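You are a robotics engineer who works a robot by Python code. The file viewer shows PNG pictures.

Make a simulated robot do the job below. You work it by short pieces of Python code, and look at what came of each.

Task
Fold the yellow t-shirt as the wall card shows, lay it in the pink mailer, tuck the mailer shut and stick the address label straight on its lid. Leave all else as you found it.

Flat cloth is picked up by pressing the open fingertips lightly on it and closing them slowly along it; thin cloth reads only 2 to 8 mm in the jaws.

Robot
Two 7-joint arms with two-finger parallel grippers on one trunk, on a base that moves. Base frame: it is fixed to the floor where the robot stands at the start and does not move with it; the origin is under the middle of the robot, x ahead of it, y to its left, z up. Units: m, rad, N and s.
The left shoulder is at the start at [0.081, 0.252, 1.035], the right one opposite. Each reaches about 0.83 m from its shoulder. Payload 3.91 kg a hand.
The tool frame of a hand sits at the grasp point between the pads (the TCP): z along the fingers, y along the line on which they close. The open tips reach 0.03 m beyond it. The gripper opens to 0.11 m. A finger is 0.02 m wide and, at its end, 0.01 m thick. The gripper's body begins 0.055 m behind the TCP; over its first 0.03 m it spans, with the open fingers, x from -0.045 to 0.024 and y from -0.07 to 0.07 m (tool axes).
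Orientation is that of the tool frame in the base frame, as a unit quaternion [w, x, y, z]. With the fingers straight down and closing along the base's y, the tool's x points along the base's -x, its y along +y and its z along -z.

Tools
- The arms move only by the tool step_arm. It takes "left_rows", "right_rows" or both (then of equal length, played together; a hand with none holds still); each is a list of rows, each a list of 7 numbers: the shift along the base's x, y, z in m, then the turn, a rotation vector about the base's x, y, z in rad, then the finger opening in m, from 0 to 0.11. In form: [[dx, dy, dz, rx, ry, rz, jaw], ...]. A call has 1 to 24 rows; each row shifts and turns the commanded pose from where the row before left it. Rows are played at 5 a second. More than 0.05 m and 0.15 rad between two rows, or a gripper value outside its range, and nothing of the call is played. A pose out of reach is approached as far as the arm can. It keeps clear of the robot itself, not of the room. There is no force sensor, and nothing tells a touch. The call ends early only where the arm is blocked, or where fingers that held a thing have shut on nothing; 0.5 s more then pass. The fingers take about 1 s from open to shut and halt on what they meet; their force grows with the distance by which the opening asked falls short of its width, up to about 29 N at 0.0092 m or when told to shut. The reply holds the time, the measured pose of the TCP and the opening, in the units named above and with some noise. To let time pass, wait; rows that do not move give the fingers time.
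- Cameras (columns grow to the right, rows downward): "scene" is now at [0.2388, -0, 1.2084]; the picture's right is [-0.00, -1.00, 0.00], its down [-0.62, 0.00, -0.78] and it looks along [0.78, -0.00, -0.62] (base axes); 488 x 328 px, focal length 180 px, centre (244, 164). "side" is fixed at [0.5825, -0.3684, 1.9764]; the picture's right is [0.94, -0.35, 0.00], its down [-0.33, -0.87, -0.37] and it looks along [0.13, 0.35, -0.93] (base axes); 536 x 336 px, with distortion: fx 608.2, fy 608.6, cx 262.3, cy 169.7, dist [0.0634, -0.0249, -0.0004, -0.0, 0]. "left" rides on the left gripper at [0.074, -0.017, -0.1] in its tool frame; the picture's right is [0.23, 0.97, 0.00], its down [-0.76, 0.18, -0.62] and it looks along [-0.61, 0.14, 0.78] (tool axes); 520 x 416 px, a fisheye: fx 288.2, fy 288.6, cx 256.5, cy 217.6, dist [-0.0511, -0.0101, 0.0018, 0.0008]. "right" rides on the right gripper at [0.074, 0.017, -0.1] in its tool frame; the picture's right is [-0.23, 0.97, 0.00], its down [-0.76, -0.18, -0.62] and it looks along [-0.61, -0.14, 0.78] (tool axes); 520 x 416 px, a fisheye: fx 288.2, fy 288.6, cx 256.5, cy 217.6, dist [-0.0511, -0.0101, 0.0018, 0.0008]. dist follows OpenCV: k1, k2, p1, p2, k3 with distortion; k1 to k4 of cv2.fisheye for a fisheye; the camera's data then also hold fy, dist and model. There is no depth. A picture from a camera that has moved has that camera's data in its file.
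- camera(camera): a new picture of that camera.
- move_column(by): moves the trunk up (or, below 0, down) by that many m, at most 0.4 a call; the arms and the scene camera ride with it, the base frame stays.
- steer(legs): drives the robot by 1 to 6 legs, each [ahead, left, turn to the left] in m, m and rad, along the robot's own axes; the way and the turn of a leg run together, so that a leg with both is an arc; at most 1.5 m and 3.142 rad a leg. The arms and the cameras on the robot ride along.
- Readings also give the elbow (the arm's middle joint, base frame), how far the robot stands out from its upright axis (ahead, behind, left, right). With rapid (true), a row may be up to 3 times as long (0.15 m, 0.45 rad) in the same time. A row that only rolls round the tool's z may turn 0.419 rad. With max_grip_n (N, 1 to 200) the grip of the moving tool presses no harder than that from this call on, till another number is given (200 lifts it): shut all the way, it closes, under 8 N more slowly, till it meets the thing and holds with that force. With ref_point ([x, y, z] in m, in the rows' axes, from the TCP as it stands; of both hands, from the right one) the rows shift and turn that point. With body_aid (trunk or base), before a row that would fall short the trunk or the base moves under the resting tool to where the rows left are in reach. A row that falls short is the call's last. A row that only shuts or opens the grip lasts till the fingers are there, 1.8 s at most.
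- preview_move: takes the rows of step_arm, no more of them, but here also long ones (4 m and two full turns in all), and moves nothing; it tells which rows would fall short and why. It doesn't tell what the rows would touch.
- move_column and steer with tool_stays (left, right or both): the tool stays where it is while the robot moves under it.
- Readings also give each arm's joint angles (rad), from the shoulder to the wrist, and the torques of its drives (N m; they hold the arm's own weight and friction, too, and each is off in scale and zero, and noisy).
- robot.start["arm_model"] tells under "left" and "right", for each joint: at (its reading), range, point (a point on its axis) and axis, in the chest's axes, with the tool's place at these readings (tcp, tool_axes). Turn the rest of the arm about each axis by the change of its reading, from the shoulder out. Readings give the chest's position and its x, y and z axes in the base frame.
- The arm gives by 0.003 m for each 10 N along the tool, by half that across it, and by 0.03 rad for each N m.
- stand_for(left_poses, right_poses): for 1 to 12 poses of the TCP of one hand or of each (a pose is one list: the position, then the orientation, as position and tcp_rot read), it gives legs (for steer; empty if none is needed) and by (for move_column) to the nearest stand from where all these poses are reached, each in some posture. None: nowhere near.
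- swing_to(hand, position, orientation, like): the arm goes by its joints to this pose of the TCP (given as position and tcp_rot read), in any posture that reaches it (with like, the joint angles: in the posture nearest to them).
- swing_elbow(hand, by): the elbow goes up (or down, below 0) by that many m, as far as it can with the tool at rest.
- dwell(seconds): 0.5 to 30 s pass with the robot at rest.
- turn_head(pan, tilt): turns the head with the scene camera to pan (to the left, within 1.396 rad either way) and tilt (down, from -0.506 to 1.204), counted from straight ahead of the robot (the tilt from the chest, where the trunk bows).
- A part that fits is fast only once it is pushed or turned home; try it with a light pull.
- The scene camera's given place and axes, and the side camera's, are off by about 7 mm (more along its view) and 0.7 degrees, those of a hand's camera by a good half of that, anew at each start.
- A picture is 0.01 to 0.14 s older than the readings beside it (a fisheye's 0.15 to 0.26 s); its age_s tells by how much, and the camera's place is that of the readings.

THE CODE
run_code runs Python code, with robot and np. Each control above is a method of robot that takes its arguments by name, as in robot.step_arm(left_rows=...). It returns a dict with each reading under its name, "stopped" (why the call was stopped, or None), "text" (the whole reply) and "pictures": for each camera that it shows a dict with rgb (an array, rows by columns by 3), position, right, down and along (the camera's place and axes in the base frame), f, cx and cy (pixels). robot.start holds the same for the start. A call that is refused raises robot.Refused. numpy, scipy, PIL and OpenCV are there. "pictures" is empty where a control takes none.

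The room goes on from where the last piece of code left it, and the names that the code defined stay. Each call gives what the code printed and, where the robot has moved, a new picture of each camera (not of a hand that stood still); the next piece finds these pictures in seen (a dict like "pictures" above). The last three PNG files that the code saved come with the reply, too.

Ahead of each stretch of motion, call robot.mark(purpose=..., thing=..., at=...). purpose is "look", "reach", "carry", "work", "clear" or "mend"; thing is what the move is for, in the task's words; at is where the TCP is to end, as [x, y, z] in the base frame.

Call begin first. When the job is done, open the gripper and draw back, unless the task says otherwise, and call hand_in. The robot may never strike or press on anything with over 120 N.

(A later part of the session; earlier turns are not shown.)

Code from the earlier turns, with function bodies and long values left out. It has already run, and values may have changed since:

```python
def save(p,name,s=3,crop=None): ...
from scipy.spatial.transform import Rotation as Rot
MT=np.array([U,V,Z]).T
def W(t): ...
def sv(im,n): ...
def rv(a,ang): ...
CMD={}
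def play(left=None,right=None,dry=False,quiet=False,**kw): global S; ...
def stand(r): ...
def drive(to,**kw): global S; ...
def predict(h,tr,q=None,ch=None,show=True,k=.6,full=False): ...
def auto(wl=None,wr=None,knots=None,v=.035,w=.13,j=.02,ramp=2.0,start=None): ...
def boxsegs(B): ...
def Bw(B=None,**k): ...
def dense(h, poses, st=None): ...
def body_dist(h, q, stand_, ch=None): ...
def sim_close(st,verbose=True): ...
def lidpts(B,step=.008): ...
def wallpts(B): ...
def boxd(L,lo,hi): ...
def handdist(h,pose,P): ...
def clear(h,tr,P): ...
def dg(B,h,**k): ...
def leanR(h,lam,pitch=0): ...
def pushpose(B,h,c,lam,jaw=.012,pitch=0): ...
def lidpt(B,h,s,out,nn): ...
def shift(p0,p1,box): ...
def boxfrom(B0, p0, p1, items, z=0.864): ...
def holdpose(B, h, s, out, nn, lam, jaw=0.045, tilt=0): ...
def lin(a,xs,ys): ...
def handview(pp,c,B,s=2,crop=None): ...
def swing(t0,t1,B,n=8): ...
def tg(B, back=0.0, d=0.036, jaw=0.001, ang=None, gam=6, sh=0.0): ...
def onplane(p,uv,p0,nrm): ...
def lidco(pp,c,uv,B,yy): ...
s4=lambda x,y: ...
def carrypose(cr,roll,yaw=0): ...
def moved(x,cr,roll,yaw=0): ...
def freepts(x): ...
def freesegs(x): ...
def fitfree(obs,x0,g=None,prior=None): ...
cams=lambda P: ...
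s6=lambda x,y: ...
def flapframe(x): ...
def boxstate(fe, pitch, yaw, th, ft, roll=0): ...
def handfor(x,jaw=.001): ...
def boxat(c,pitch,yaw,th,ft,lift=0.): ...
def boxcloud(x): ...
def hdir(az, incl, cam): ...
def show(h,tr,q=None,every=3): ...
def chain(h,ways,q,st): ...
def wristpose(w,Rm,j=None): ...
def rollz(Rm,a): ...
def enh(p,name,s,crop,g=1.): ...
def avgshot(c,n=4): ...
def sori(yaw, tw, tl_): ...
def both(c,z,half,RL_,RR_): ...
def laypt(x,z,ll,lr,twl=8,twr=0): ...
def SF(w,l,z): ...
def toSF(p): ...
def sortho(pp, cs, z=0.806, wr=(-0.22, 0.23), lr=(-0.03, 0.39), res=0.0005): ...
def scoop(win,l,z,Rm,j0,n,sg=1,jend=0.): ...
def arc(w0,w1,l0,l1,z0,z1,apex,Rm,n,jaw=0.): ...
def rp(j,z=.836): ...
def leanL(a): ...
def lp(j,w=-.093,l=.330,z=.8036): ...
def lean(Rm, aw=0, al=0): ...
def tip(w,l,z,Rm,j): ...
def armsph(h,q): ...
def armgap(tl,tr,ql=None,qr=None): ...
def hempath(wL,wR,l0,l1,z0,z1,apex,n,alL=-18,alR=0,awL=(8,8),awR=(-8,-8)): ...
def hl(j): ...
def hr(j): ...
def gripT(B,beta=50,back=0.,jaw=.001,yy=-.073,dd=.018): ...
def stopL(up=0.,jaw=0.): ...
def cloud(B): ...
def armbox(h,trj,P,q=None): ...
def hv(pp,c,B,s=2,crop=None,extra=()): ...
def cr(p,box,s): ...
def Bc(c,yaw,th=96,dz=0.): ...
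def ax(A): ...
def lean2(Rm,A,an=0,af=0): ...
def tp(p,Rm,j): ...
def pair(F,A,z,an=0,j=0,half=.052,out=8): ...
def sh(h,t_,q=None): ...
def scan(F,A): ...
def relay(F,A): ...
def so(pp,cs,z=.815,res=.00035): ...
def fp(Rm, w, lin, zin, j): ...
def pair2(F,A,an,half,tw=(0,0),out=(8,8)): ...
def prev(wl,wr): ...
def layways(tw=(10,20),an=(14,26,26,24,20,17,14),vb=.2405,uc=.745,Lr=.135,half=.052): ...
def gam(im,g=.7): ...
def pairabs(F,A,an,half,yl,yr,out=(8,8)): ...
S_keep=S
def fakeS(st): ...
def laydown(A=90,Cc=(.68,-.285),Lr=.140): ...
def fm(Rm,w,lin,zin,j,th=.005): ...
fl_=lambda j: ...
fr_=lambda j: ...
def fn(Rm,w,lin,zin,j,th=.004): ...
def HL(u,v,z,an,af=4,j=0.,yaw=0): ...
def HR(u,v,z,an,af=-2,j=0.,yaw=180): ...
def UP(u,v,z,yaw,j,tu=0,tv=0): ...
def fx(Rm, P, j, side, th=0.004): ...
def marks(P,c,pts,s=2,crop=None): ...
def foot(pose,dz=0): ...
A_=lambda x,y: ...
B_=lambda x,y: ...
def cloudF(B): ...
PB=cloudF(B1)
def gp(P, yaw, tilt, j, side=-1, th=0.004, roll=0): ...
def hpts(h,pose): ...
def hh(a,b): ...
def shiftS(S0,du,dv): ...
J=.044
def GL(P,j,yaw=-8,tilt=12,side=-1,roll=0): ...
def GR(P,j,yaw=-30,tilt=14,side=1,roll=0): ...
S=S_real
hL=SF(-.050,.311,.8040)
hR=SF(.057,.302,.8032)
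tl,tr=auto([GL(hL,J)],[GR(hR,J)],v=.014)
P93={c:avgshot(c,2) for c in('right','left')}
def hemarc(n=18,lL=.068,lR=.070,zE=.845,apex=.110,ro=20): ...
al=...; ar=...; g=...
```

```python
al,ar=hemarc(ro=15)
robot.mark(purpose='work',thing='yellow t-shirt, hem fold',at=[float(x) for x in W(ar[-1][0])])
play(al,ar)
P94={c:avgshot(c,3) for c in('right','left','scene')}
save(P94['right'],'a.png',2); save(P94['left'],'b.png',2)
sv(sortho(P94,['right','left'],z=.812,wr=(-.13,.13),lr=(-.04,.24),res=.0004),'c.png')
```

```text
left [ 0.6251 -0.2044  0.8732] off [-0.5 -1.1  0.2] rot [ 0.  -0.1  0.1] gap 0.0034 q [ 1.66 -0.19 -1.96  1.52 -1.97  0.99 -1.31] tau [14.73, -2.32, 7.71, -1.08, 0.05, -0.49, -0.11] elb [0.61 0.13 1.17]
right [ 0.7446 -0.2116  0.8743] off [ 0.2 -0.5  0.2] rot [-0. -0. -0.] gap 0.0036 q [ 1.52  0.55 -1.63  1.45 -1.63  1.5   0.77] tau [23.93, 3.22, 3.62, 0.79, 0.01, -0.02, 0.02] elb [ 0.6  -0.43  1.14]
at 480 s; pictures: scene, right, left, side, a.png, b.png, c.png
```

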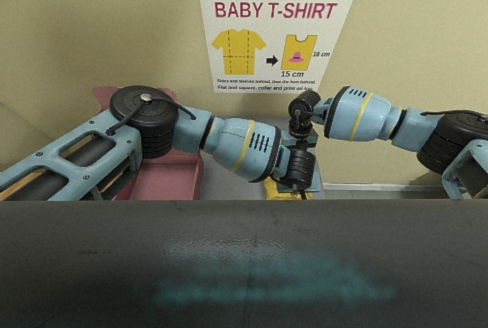

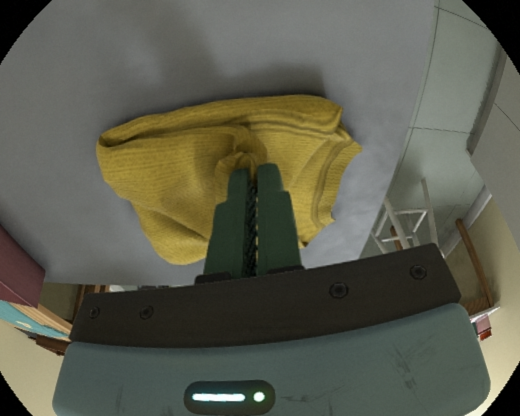

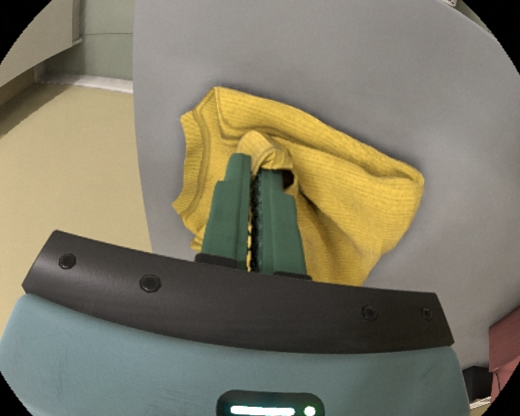

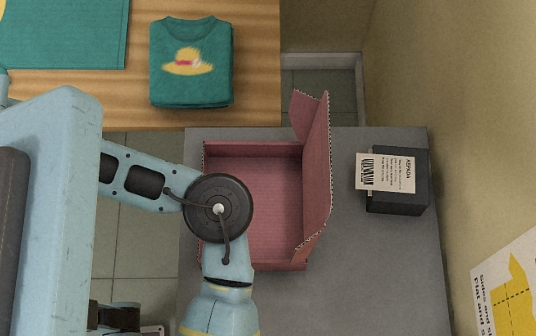

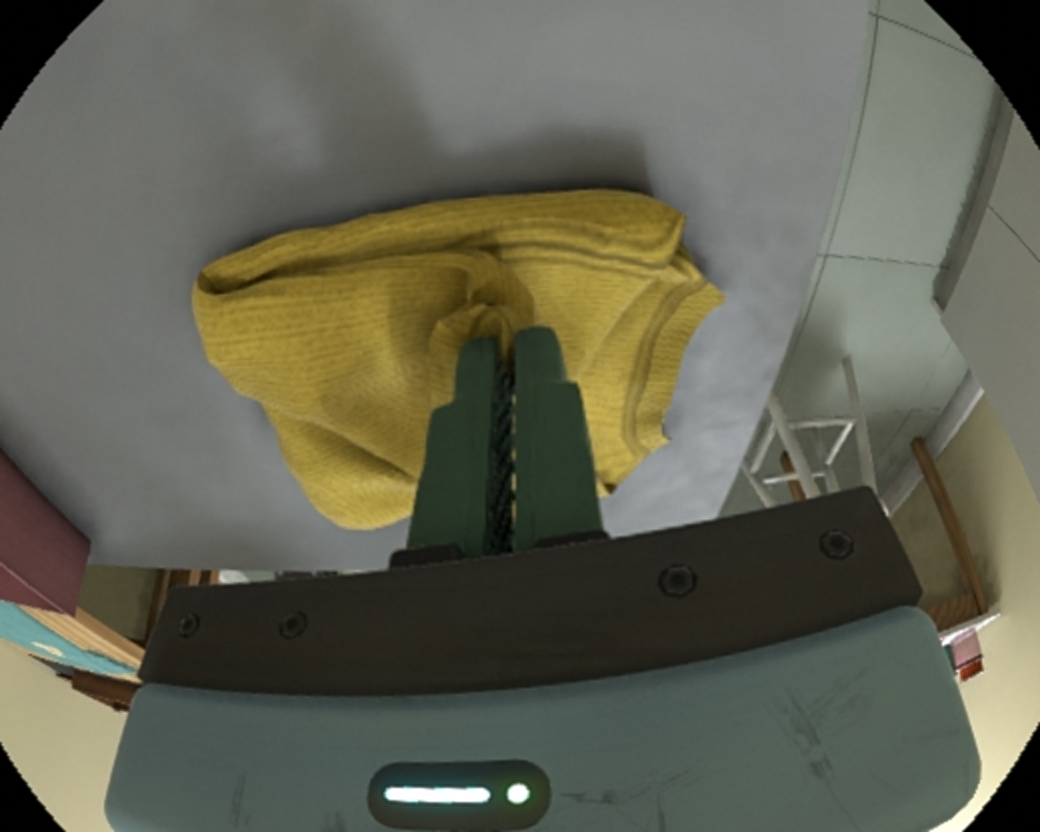

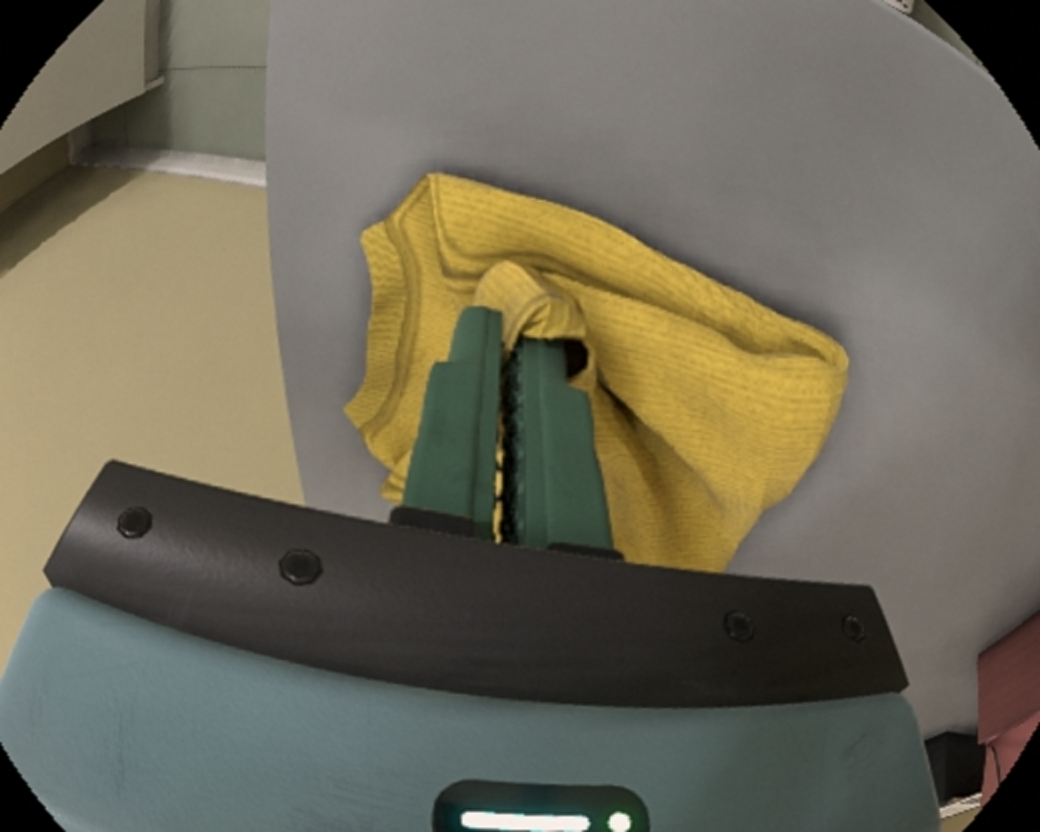

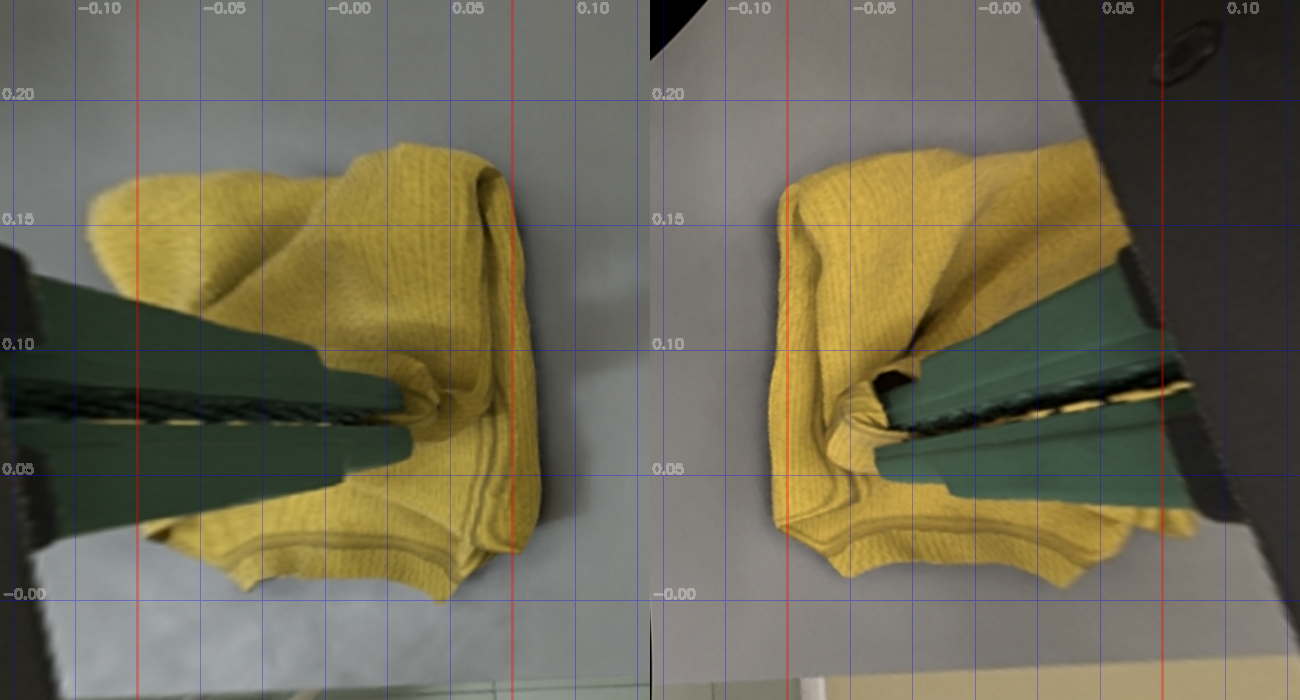

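```python
def EL(l,z,j,ro=15,w=-.056,yaw=2): return GL(SF(w,l,z),j,yaw,10,side=+1,roll=ro)
def ER(l,z,j,w=.054,yaw=12): return GR(SF(w,l,z),j,yaw,14,side=-1)
wl=[EL(.068,.837,0),EL(.068,.837,.024),EL(.046,.838,.026),EL(.044,.86,.03,17),EL(.06,.895,.05,18,-.06)]
wr=[ER(.066,.838,0),ER(.066,.838,.024),ER(.044,.839,.026),ER(.042,.86,.03),ER(.06,.895,.05,.058,8)]
tl,tr=auto(wl,wr,v=.014,j=.009)
ql=sh('left',tl); qr=sh('right',tr); print(min(hh(a,b) for a,b in zip(tl,tr)),armgap(tl,tr)[0].min(),armbox('left',tl,PB).min())
t=prev(wl,wr); print(t); assert 'every row' in t
robot.mark(purpose='clear',thing='yellow t-shirt, hem',at=[float(x) for x in W(wr[-1][0])])
play(tl,tr)
P95={c:avgshot(c,3) for c in('right','left','scene')}
save(P95['right'],'a.png',2); save(P95['left'],'b.png',2)
sv(sortho(P95,['right','left'],z=.815,wr=(-.13,.13),lr=(-.04,.24),res=.0004),'c.png')
```

```text
left 13 err 0.0001 mg 0.14 (row 6 j2) step 0.04 q [ 1.57 -0.19 -1.72  1.54 -2.04  1.18 -1.39]
   right 13 err 0.0002 mg 0.44 (row 12 j6) step 0.03 q [ 1.59  0.65 -1.59  1.51 -1.57  1.57  0.78]
0.0439 0.055 0.096
every row is in reach
left [ 0.6195 -0.2361  0.9306] off [ 0.4 -0.8 -0.1] rot [-0.1 -0.1  0.1] gap 0.05 q [ 1.72 -0.22 -1.86  1.53 -1.92  1.03 -1.31] tau [14.98, -1.13, 8.2, -0.93, -0.04, -0.41, -0.02] elb [0.61 0.12 1.19]
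right [ 0.7531 -0.2485  0.9248] off [-0.  -0.   0.7] rot [0.  0.1 0. ] gap 0.0505 q [ 1.6   0.65 -1.61  1.5  -1.56  1.56  0.78] tau [24.26, 4.01, 4.19, 0.83, -0.04, 0.0, 0.14] elb [ 0.59 -0.46  1.17]
at 483 s; pictures: scene, right, left, side, a.png, b.png, c.png
```

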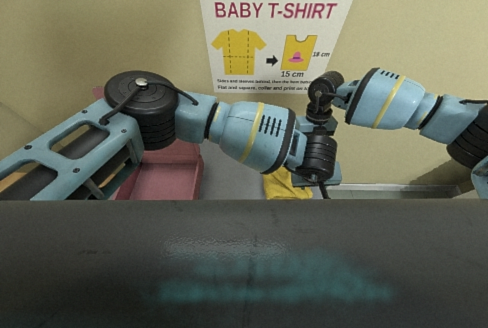

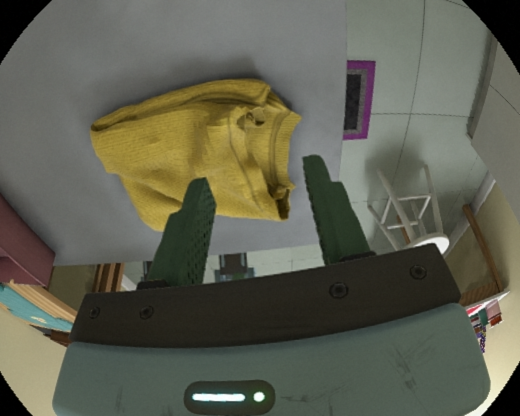

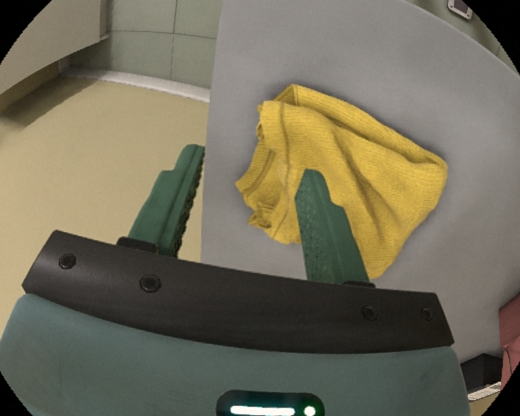

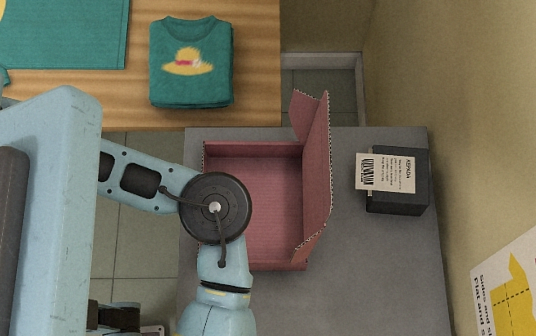

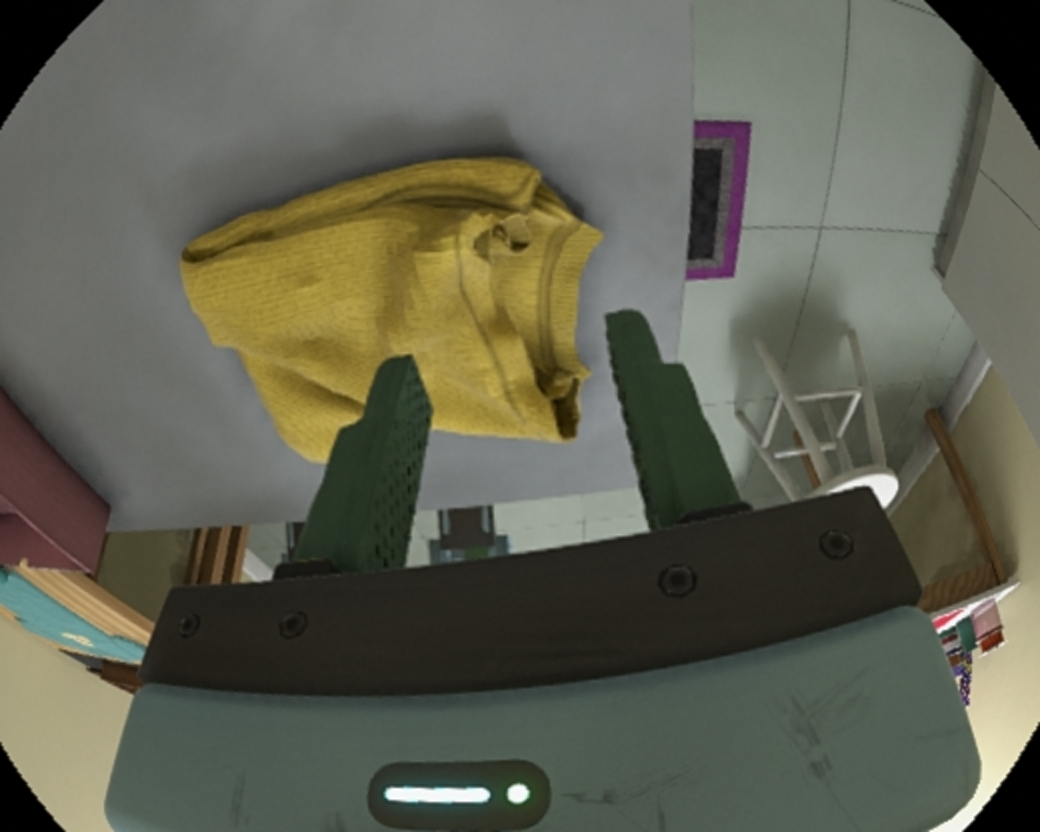

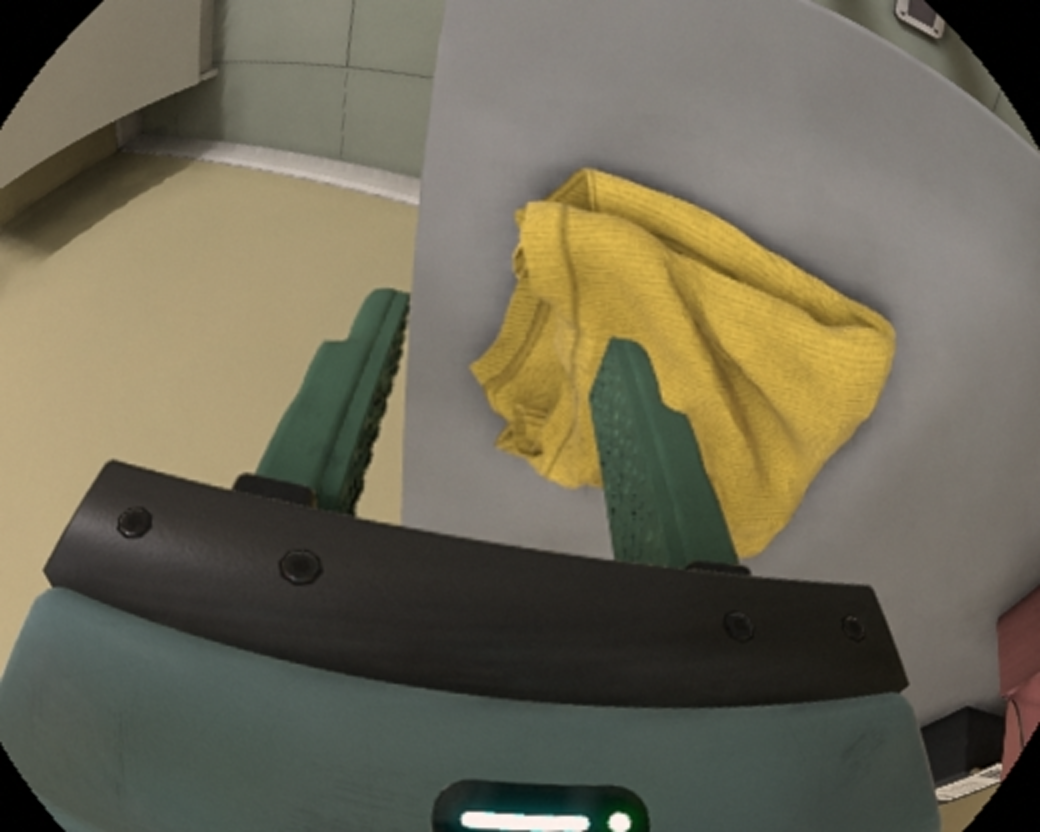

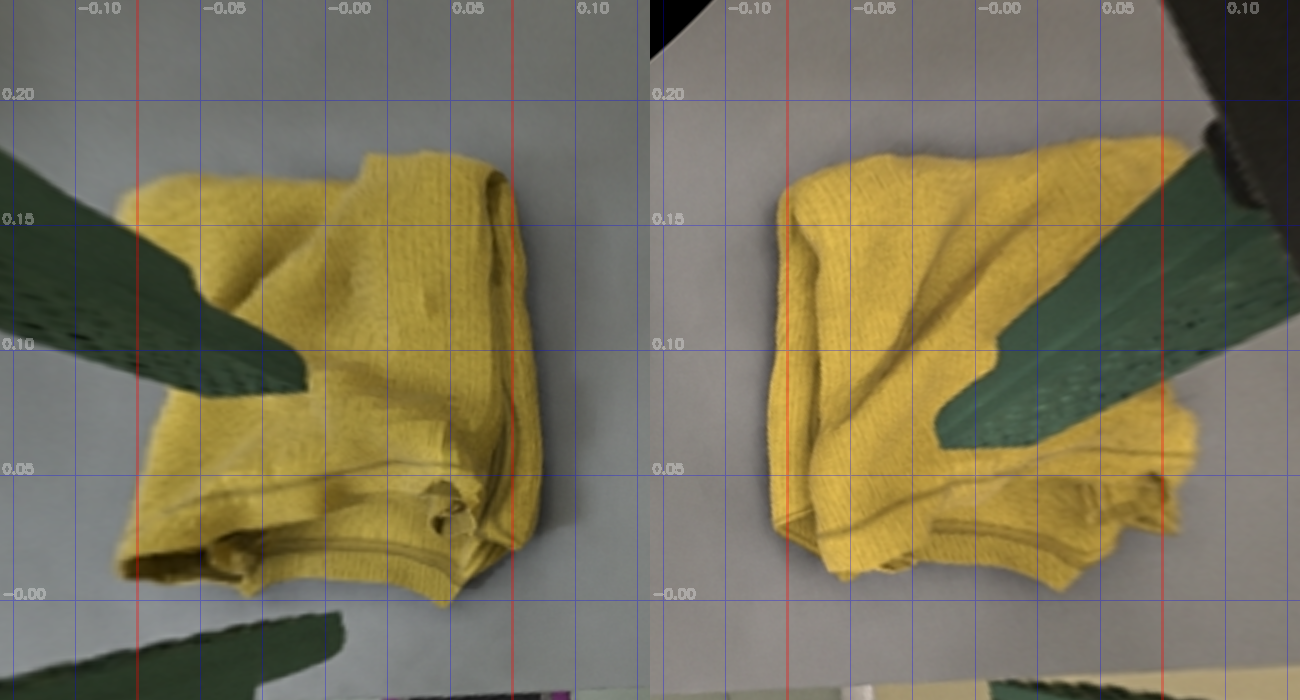

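```python
print(S_keep['left_joint angles'],S_keep['right_joint angles'],stand(S_keep))
S_real=S
def atstand(u,v):
    f=stand(S_real); return shiftS(S_real,u-f[0],v-f[1])
def BL(P,j,tw,lean,out=10,side=0):
    Rm=rv([0,1,0],-np.radians(lean))@gp([0,0,0],-90+tw,out,0)[1]; y=Rm[:,1]*np.sign(Rm[0,1]); return tp(np.array(P,float)+side*y*max(j,.006)/2,Rm,j)
def BR(P,j,tw,lean,out=10,side=0):
    Rm=rv([0,1,0],-np.radians(lean))@gp([0,0,0],90+tw,out,0)[1]; y=Rm[:,1]*np.sign(Rm[0,1]); return tp(np.array(P,float)+side*y*max(j,.006)/2,Rm,j)
for sv_ in(.166,.245):
  for su in(.27,.2):
    S=atstand(su,sv_); print('stand',su,sv_)
    for u,z,ln in((.57,.94,0),(.62,.91,5),(.675,.84,12),(.705,.835,32)):
        o=[]
        for h,f,dv_,q0 in(('left',BL,.052,[1.8,.6,-1.9,2.1,-1.8,1.2,-2.6]),('right',BR,-.052,[1.6,.3,-1.6,1.8,-1.8,1.3,2.6])):
            ps=f([u,.2455+dv_,z],0,20,ln); Q,_,em,mg=predict(h,[ps]*8,q=np.array(q0),k=1,show=False,full=True); o.append((Q[-1].round(2),round(em,4)))
        print('  ',u,z,ln,o)
S=S_real
```

```text
[1.562, 0.679, -1.939, 2.208, -2.334, 1.161, -2.813] [1.29, 0.332, -1.646, 2.018, -2.398, 1.471, 2.892] (np.float64(0.2688153574262648), np.float64(0.1658683924434957), np.float64(2.0864713718658066))
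stand 0.27 0.166
   0.57 0.94 0 [(array([ 1.89,  0.72, -1.94,  2.38, -1.84,  1.15, -2.7 ]), np.float64(0.0)), (array([ 1.34,  0.3 , -1.37,  2.08, -1.91,  1.66,  2.95]), np.float64(0.0002))]
   0.62 0.91 5 [(array([ 1.91,  0.67, -2.05,  2.24, -1.96,  1.04, -2.73]), np.float64(0.0001)), (array([ 1.38,  0.33, -1.45,  1.96, -2.  ,  1.54,  2.84]), np.float64(0.0))]
   0.675 0.84 12 [(array([ 1.79,  0.58, -2.15,  2.03, -2.21,  0.9 , -2.69]), np.float64(0.0001)), (array([ 1.34,  0.32, -1.57,  1.77, -2.18,  1.35,  2.73]), np.float64(0.0001))]
   0.705 0.835 32 [(array([ 1.6 ,  0.63, -2.08,  2.08, -2.79,  1.06, -2.49]), np.float64(0.0)), (array([ 1.19,  0.32, -1.53,  1.85, -2.68,  1.4 ,  2.77]), np.float64(0.0001))]
stand 0.2 0.166
   0.57 0.94 0 [(array([ 1.95,  0.67, -1.98,  2.14, -1.7 ,  1.07, -2.91]), np.float64(0.0001)), (array([ 1.57,  0.33, -1.53,  1.86, -1.75,  1.44,  2.78]), np.float64(0.0001))]
   0.62 0.91 5 [(array([ 1.99,  0.58, -2.12,  2.  , -1.77,  0.91, -2.94]), np.float64(0.0)), (array([ 1.58,  0.31, -1.6 ,  1.73, -1.82,  1.34,  2.68]), np.float64(0.0))]
   0.675 0.84 12 [(array([ 1.92,  0.43, -2.3 ,  1.78, -1.96,  0.68, -2.84]), np.float64(0.0)), (array([ 1.5 ,  0.26, -1.69,  1.52, -1.99,  1.17,  2.58]), np.float64(0.0))]
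   0.705 0.835 32 [(array([ 1.62,  0.57, -2.02,  1.85, -2.65,  0.91, -2.64]), np.float64(0.0)), (array([ 1.32,  0.29, -1.58,  1.62, -2.54,  1.22,  2.69]), np.float64(0.0001))]
stand 0.27 0.245
   0.57 0.94 0 [(array([ 1.83,  0.45, -1.85,  2.26, -1.84,  1.21, -2.54]), np.float64(0.0)), (array([ 1.46,  0.58, -1.47,  2.25, -1.82,  1.51,  2.9 ]), np.float64(0.0001))]
   0.62 0.91 5 [(array([ 1.79,  0.44, -1.9 ,  2.14, -1.96,  1.16, -2.62]), np.float64(0.0001)), (array([ 1.46,  0.58, -1.53,  2.12, -1.94,  1.43,  2.79]), np.float64(0.0001))]
   0.675 0.84 12 [(array([ 1.67,  0.4 , -1.98,  1.93, -2.2 ,  1.05, -2.65]), np.float64(0.0)), (array([ 1.41,  0.55, -1.65,  1.93, -2.14,  1.25,  2.7 ]), np.float64(0.0001))]
   0.705 0.835 32 [(array([ 1.68,  0.33, -2.15,  1.98, -2.7 ,  1.12, -2.31]), np.float64(0.0001)), (array([ 1.19,  0.56, -1.54,  2.  , -2.67,  1.32,  2.74]), np.float64(0.0001))]
stand 0.2 0.245
   0.57 0.94 0 [(array([ 1.88,  0.44, -1.88,  2.04, -1.71,  1.13, -2.77]), np.float64(0.0001)), (array([ 1.6 ,  0.57, -1.56,  2.02, -1.71,  1.39,  2.7 ]), np.float64(0.0))]
   0.62 0.91 5 [(array([ 1.9 ,  0.38, -2.  ,  1.9 , -1.78,  1.  , -2.82]), np.float64(0.0001)), (array([ 1.59,  0.54, -1.62,  1.88, -1.8 ,  1.31,  2.61]), np.float64(0.0))]
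   0.675 0.84 12 [(array([ 1.85,  0.26, -2.19,  1.68, -1.94,  0.78, -2.78]), np.float64(0.0)), (array([ 1.5 ,  0.48, -1.69,  1.67, -1.99,  1.14,  2.52]), np.float64(0.0))]
   0.705 0.835 32 [(array([ 1.65,  0.33, -2.06,  1.75, -2.59,  0.97, -2.52]), np.float64(0.0001)), (array([ 1.35,  0.51, -1.62,  1.78, -2.52,  1.15,  2.68]), np.float64(0.0001))]
at 483 s; pictures: none, as the robot has not moved
```

```python
def Rq(Rm):
    q=Rot.from_matrix(MT@Rm).as_quat(); return [float(q[3]),float(q[0]),float(q[1]),float(q[2])]
def PQ(ps): return [float(x) for x in W(ps[0])]+Rq(ps[1])
def CL(l,z,j,ro=-4,w=-.050,yaw=0,tilt=10): return GL(SF(w,l,z),j,yaw,tilt,side=+1,roll=ro)
def CR(l,z,j,ro=4,w=.054,yaw=4,tilt=11): return GR(SF(w,l,z),j,yaw,tilt,side=-1,roll=ro)
for ps in(CL(.064,.808,.075),CR(.066,.808,.075)):
    p,Rm,j=ps; print(Rm[:,2].round(3),[(toSF(p+Rm@[0,s*j/2,.03]),(p+Rm@[0,s*j/2,.03])[2].round(4)) for s in(1,-1)])
print(hh(CL(.064,.808,.075),CR(.066,.808,.075)),hh(CL(.064,.808,.0),CR(.066,.808,.0)))
r=robot.stand_for(left_poses=[PQ(CL(.044,.82,.06)),PQ(CL(.064,.808,.075)),PQ(CL(.064,.808,0))],right_poses=[PQ(CR(.066,.808,.075)),PQ(CR(.066,.808,0))]); print(r['text'])
```

```text
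[ 0.175  0.064 -0.982] [(array([-0.05 ,  0.064]), np.float64(0.808)), (array([-0.0491, -0.0108]), np.float64(0.8028))]
[-0.193  0.062 -0.979] [(array([ 0.0582, -0.0087]), np.float64(0.8029)), (array([0.054, 0.066]), np.float64(0.808))]
0.0455 0.0439
legs: [[0.075, 0.075, 0.0], [0.0, 0.0, -0.524]]
by: -0.1
at 483 s; pictures: scene, side
```

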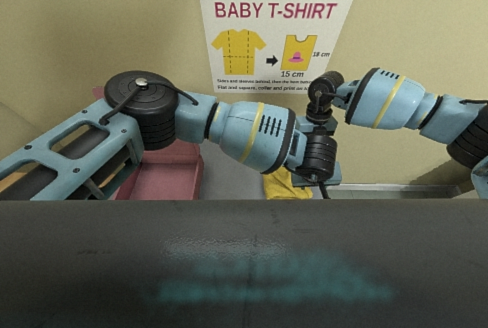

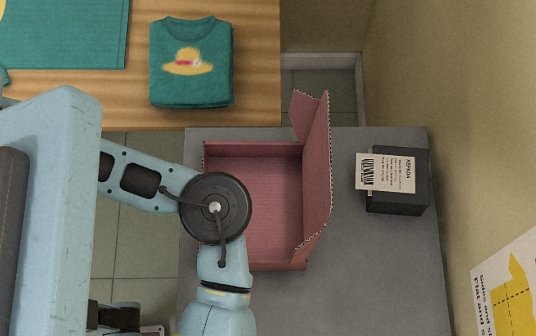

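```python
def sft(w,dv): return [[x[0]+[0,dv,0],x[1],x[2]] for x in w]
for dv in(.08,.10,.12,.14):
    wl=sft([CL(.05,.88,.06,6),CL(.044,.825,.06),CL(.064,.808,.075),CL(.064,.808,0)],dv); wr=sft([CR(.06,.88,.06),CR(.066,.825,.07),CR(.066,.808,.075),CR(.066,.808,0)],dv)
    print(dv,prev(wl,wr)[:200]); tl,tr=auto(wl,wr); sh('left',tl); sh('right',tr); print(armgap(tl,tr)[0].min())
```

```text
0.08 every row is in reach
   left 11 err 0.0001 mg 0.09 (row 4 j2) step 0.14 q [ 1.51 -0.16 -1.91  1.45 -2.02  1.35 -1.44]
   right 11 err 0.0001 mg 0.46 (row 0 j6) step 0.07 q [ 1.45  0.42 -1.64  1.36 -1.66  1.35  0.95]
0.026
0.1 every row is in reach
   left 11 err 0.0001 mg 0.14 (row 5 j2) step 0.14 q [ 1.56 -0.12 -1.96  1.52 -2.    1.31 -1.41]
   right 11 err 0.0001 mg 0.45 (row 0 j6) step 0.07 q [ 1.45  0.36 -1.64  1.33 -1.66  1.35  0.97]
0.029
0.12 every row is in reach
   left 12 err 0.0001 mg 0.20 (row 5 j2) step 0.12 q [ 1.6  -0.08 -2.    1.59 -1.98  1.27 -1.38]
   right 12 err 0.0001 mg 0.45 (row 0 j6) step 0.06 q [ 1.45  0.31 -1.64  1.29 -1.66  1.35  0.98]
0.032
0.14 every row is in reach
   left 13 err 0.0001 mg 0.21 (row 0 j2) step 0.11 q [ 1.65 -0.04 -2.05  1.65 -1.97  1.23 -1.35]
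   right 13 err 0.0001 mg 0.45 (row 0 j6) step 0.06 q [ 1.45  0.26 -1.64  1.25 -1.66  1.35  0.99]
0.032
at 483 s; pictures: scene, side
```

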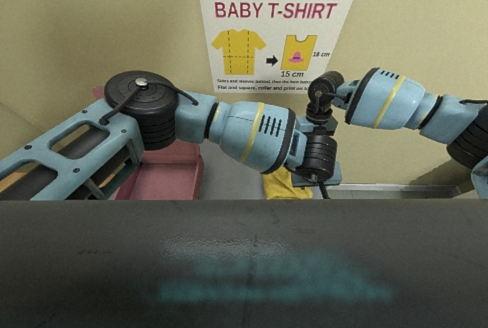

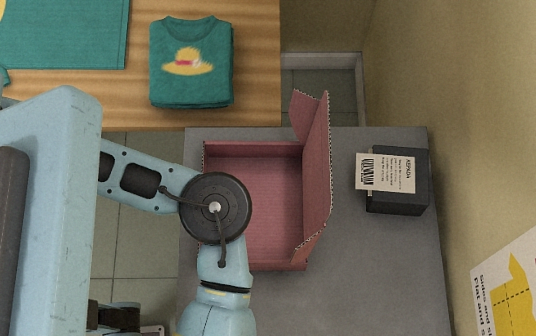

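```python
robot.mark(purpose='reach',thing='folded yellow t-shirt',at=[float(x) for x in W(CR(.066,.808,.075)[0])])
f=stand(S); drive((f[0],f[1]-.10,f[2]),tool_stays='both')
CMD['left'][2]=.05; CMD['right'][2]=.05
wl=[CL(.042,.852,.062)]; wr=[CR(.064,.852,.076)]
tl,tr=auto(wl,wr,v=.025); sh('left',tl); sh('right',tr); print(min(hh(a,b) for a,b in zip(tl,tr)),armgap(tl,tr)[0].min())
t=prev(wl+[CL(.042,.822,.062),CL(.064,.808,.08)],wr+[CR(.064,.822,.076),CR(.066,.808,.076)]); print(t); assert 'every row' in t
play(tl,tr)
P96={c:avgshot(c,3) for c in('right','left','scene')}
sv(marks(P96,'right',foot(CR(.066,.812,.076))),'a.png'); sv(marks(P96,'left',foot(CL(.064,.812,.08))+foot(CL(.042,.822,.062))),'b.png')
sv(sortho(P96,['right','left'],z=.815,wr=(-.13,.13),lr=(-.04,.24),res=.0004),'c.png')
```

```text
stand [ 0.273  -0.139   1.6854] None
left [ 0.6182 -0.2354  0.931 ] off [0. 0. 0.] rot [0. 0. 0.] gap 0.05 q [ 1.78  0.06 -1.92  1.86 -2.    0.99 -1.24] tau [15.26, -0.5, 7.8, -1.09, -0.08, -0.47, -0.05] elb [0.62 0.11 1.21]
right [ 0.753  -0.2487  0.9245] off [0. 0. 0.] rot [0. 0. 0.] gap 0.0505 q [ 1.59  0.42 -1.6   1.4  -1.56  1.57  0.91] tau [25.89, 2.78, 3.94, 0.83, 0.03, 0.06, 0.08] elb [ 0.62 -0.49  1.16]
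   left 5 err 0.0001 mg 0.12 (row 4 j2) step 0.13 q [ 1.68 -0.28 -1.96  1.41 -1.83  1.3  -1.41]
   right 5 err 0.0001 mg 0.46 (row 0 j6) step 0.04 q [ 1.5   0.49 -1.6   1.45 -1.63  1.41  0.96]
0.0462 0.026
every row is in reach
left [ 0.6295 -0.2724  0.8791] off [ 0.6 -0.5 -0.2] rot [ 0.1  0.3 -0.1] gap 0.0622 q [ 1.72 -0.3  -2.    1.4  -1.77  1.25 -1.41] tau [14.35, -1.77, 6.82, -2.02, 0.09, 0.05, -0.09] elb [ 0.6  -0.    1.19]
right [ 0.7462 -0.2606  0.8793] off [ 0.1 -0.4  0.5] rot [-0.2 -0.2  0.2] gap 0.0756 q [ 1.5   0.49 -1.6   1.45 -1.63  1.42  0.96] tau [23.76, 2.88, 3.78, 0.72, 0.04, -0.11, 0.05] elb [ 0.6  -0.51  1.14]
at 487 s; pictures: scene, right, left, side, a.png, b.png, c.png
```

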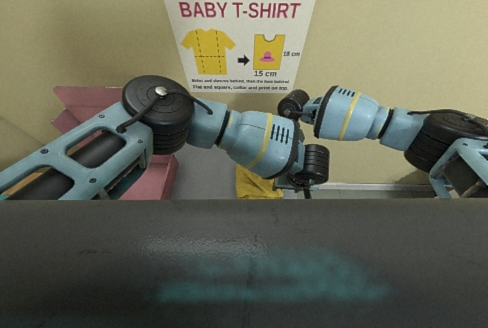

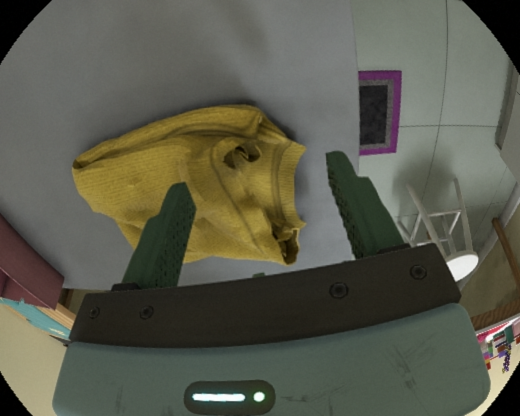

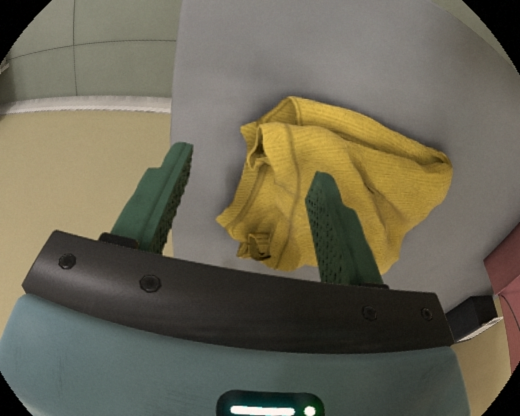

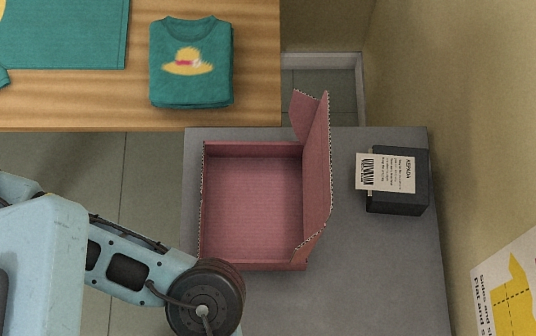

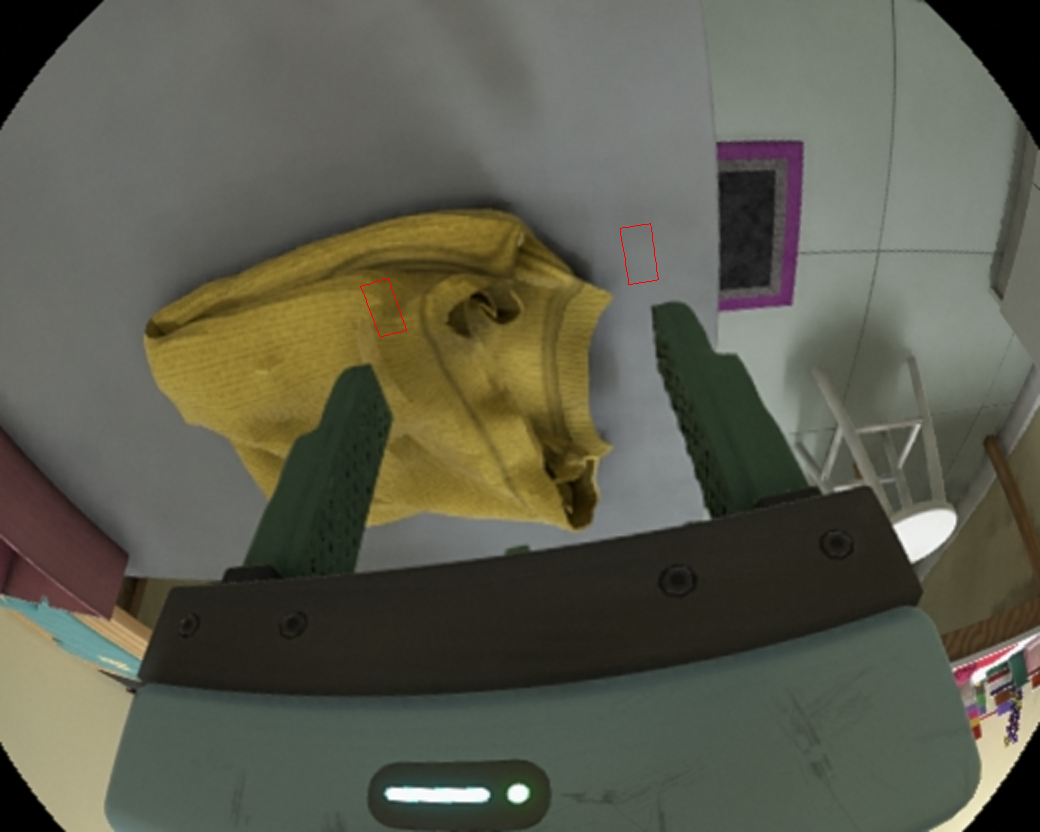

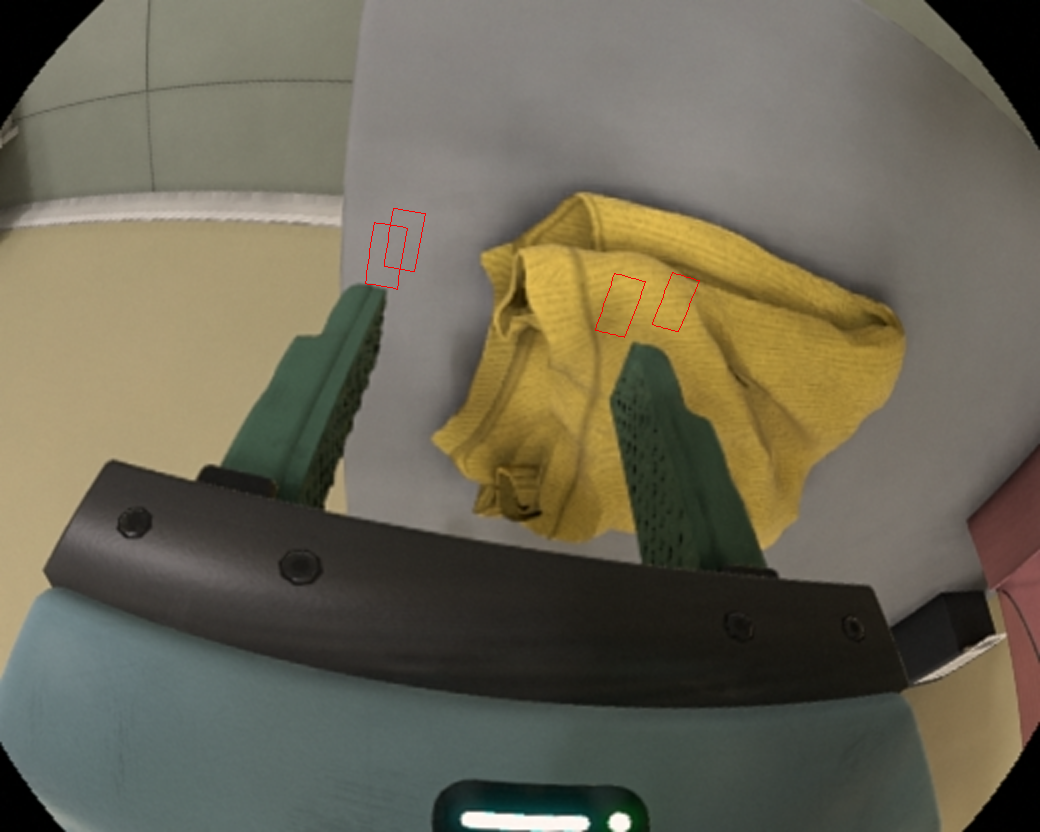

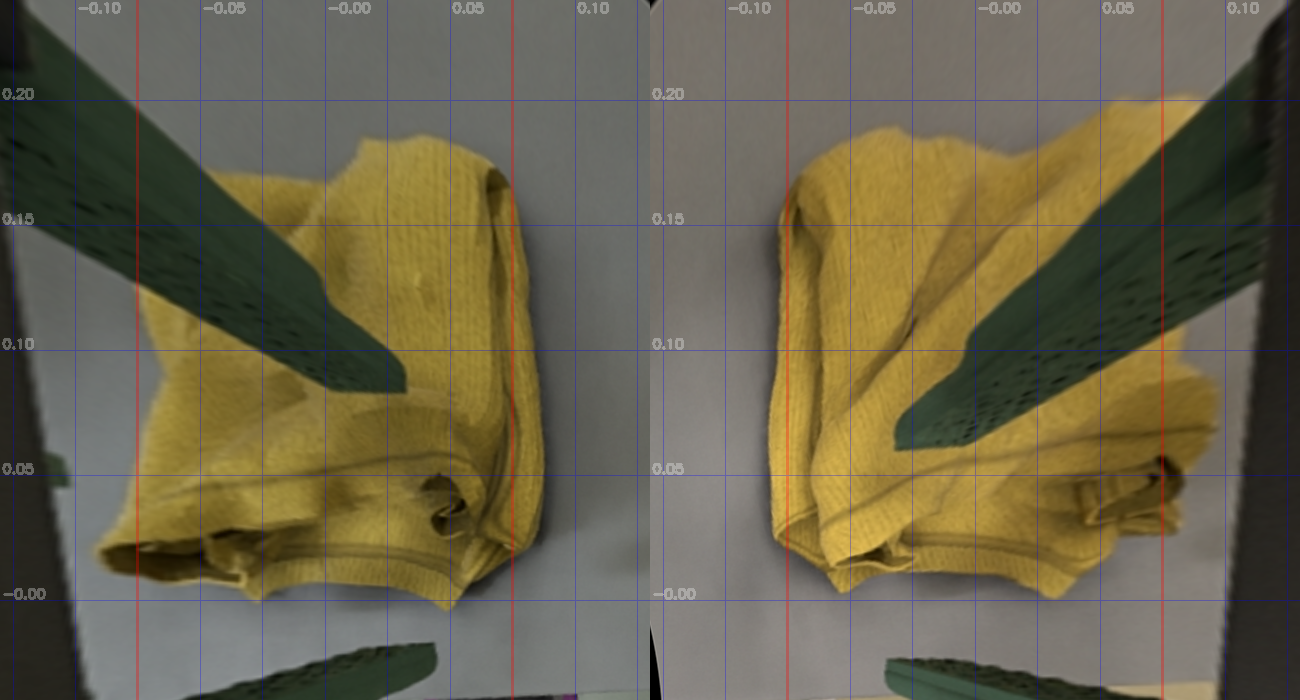

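```python
rl=lambda j,dz=.0062: np.degrees(np.arcsin(dz/max(j,.042)))
zL=.8090; zR=.8078
wl=[CL(.040,.832,.060),CL(.052,.819,.070),CL(.062,.812,.078,-rl(.078)),CL(.063,zL,.078,-rl(.078))]
wr=[CR(.065,.832,.078),CR(.066,.819,.080),CR(.066,.812,.080,rl(.08)),CR(.066,zR,.080,rl(.08))]
tl,tr=auto(wl,wr,v=.009,j=.008)
n1=len(tl)
for a in np.linspace(1,0,13)[1:]: tl.append(CL(.063,zL,.078*a,-rl(.078*a))); tr.append(CR(.066,zR,.08*a,rl(.08*a)))
for k in range(2): tl.append(tl[-1]); tr.append(tr[-1])
print(n1,len(tl)); sh('left',tl); sh('right',tr); print(min(hh(a,b) for a,b in zip(tl,tr)),armgap(tl,tr)[0].min())
play(tl,tr,dry=True)
play(tl[:n1],tr[:n1]); TL,TR=tl[n1:],tr[n1:]
P97={c:avgshot(c,2) for c in('right','left')}
save(P97['right'],'a.png',2); save(P97['left'],'b.png',2)
```

```text
8 22
   left 22 err 0.0001 mg 0.11 (row 0 j2) step 0.03 q [ 1.42 -0.13 -1.82  1.46 -2.11  1.51 -1.49]
   right 22 err 0.0001 mg 0.60 (row 0 j6) step 0.01 q [ 1.42  0.4  -1.6   1.34 -1.64  1.3   0.93]
0.0457 0.025
left q [ 1.49 -0.15 -1.89  1.46 -2.04  1.44 -1.45] err 0.0001 margin 0.11 lid 0.093 step 0.03 elbow [0.6  0.04 1.12]
right q [ 1.42  0.4  -1.6   1.34 -1.64  1.3   0.93] err 0.0001 margin 0.60 lid 0.255 step 0.01 elbow [ 0.6  -0.49  1.11]
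every row is in reach
left [ 0.6294 -0.2602  0.8359] off [-0.1 -1.   0.5] rot [ 0.2 -0.2  0. ] gap 0.0777 q [ 1.61 -0.28 -2.04  1.37 -1.88  1.24 -1.42] tau [13.92, -2.89, 6.1, -1.49, 0.15, -0.04, -0.09] elb [0.6  0.   1.16]
right [ 0.7458 -0.2606  0.8348] off [-0.3 -0.3  0.7] rot [-0.1 -0.  -0.1] gap 0.0785 q [ 1.43  0.46 -1.62  1.37 -1.67  1.34  0.92] tau [23.49, 3.58, 3.4, 1.23, 0.0, -0.1, 0.07] elb [ 0.6  -0.5   1.11]
at 489 s; pictures: scene, right, left, side, a.png, b.png
```

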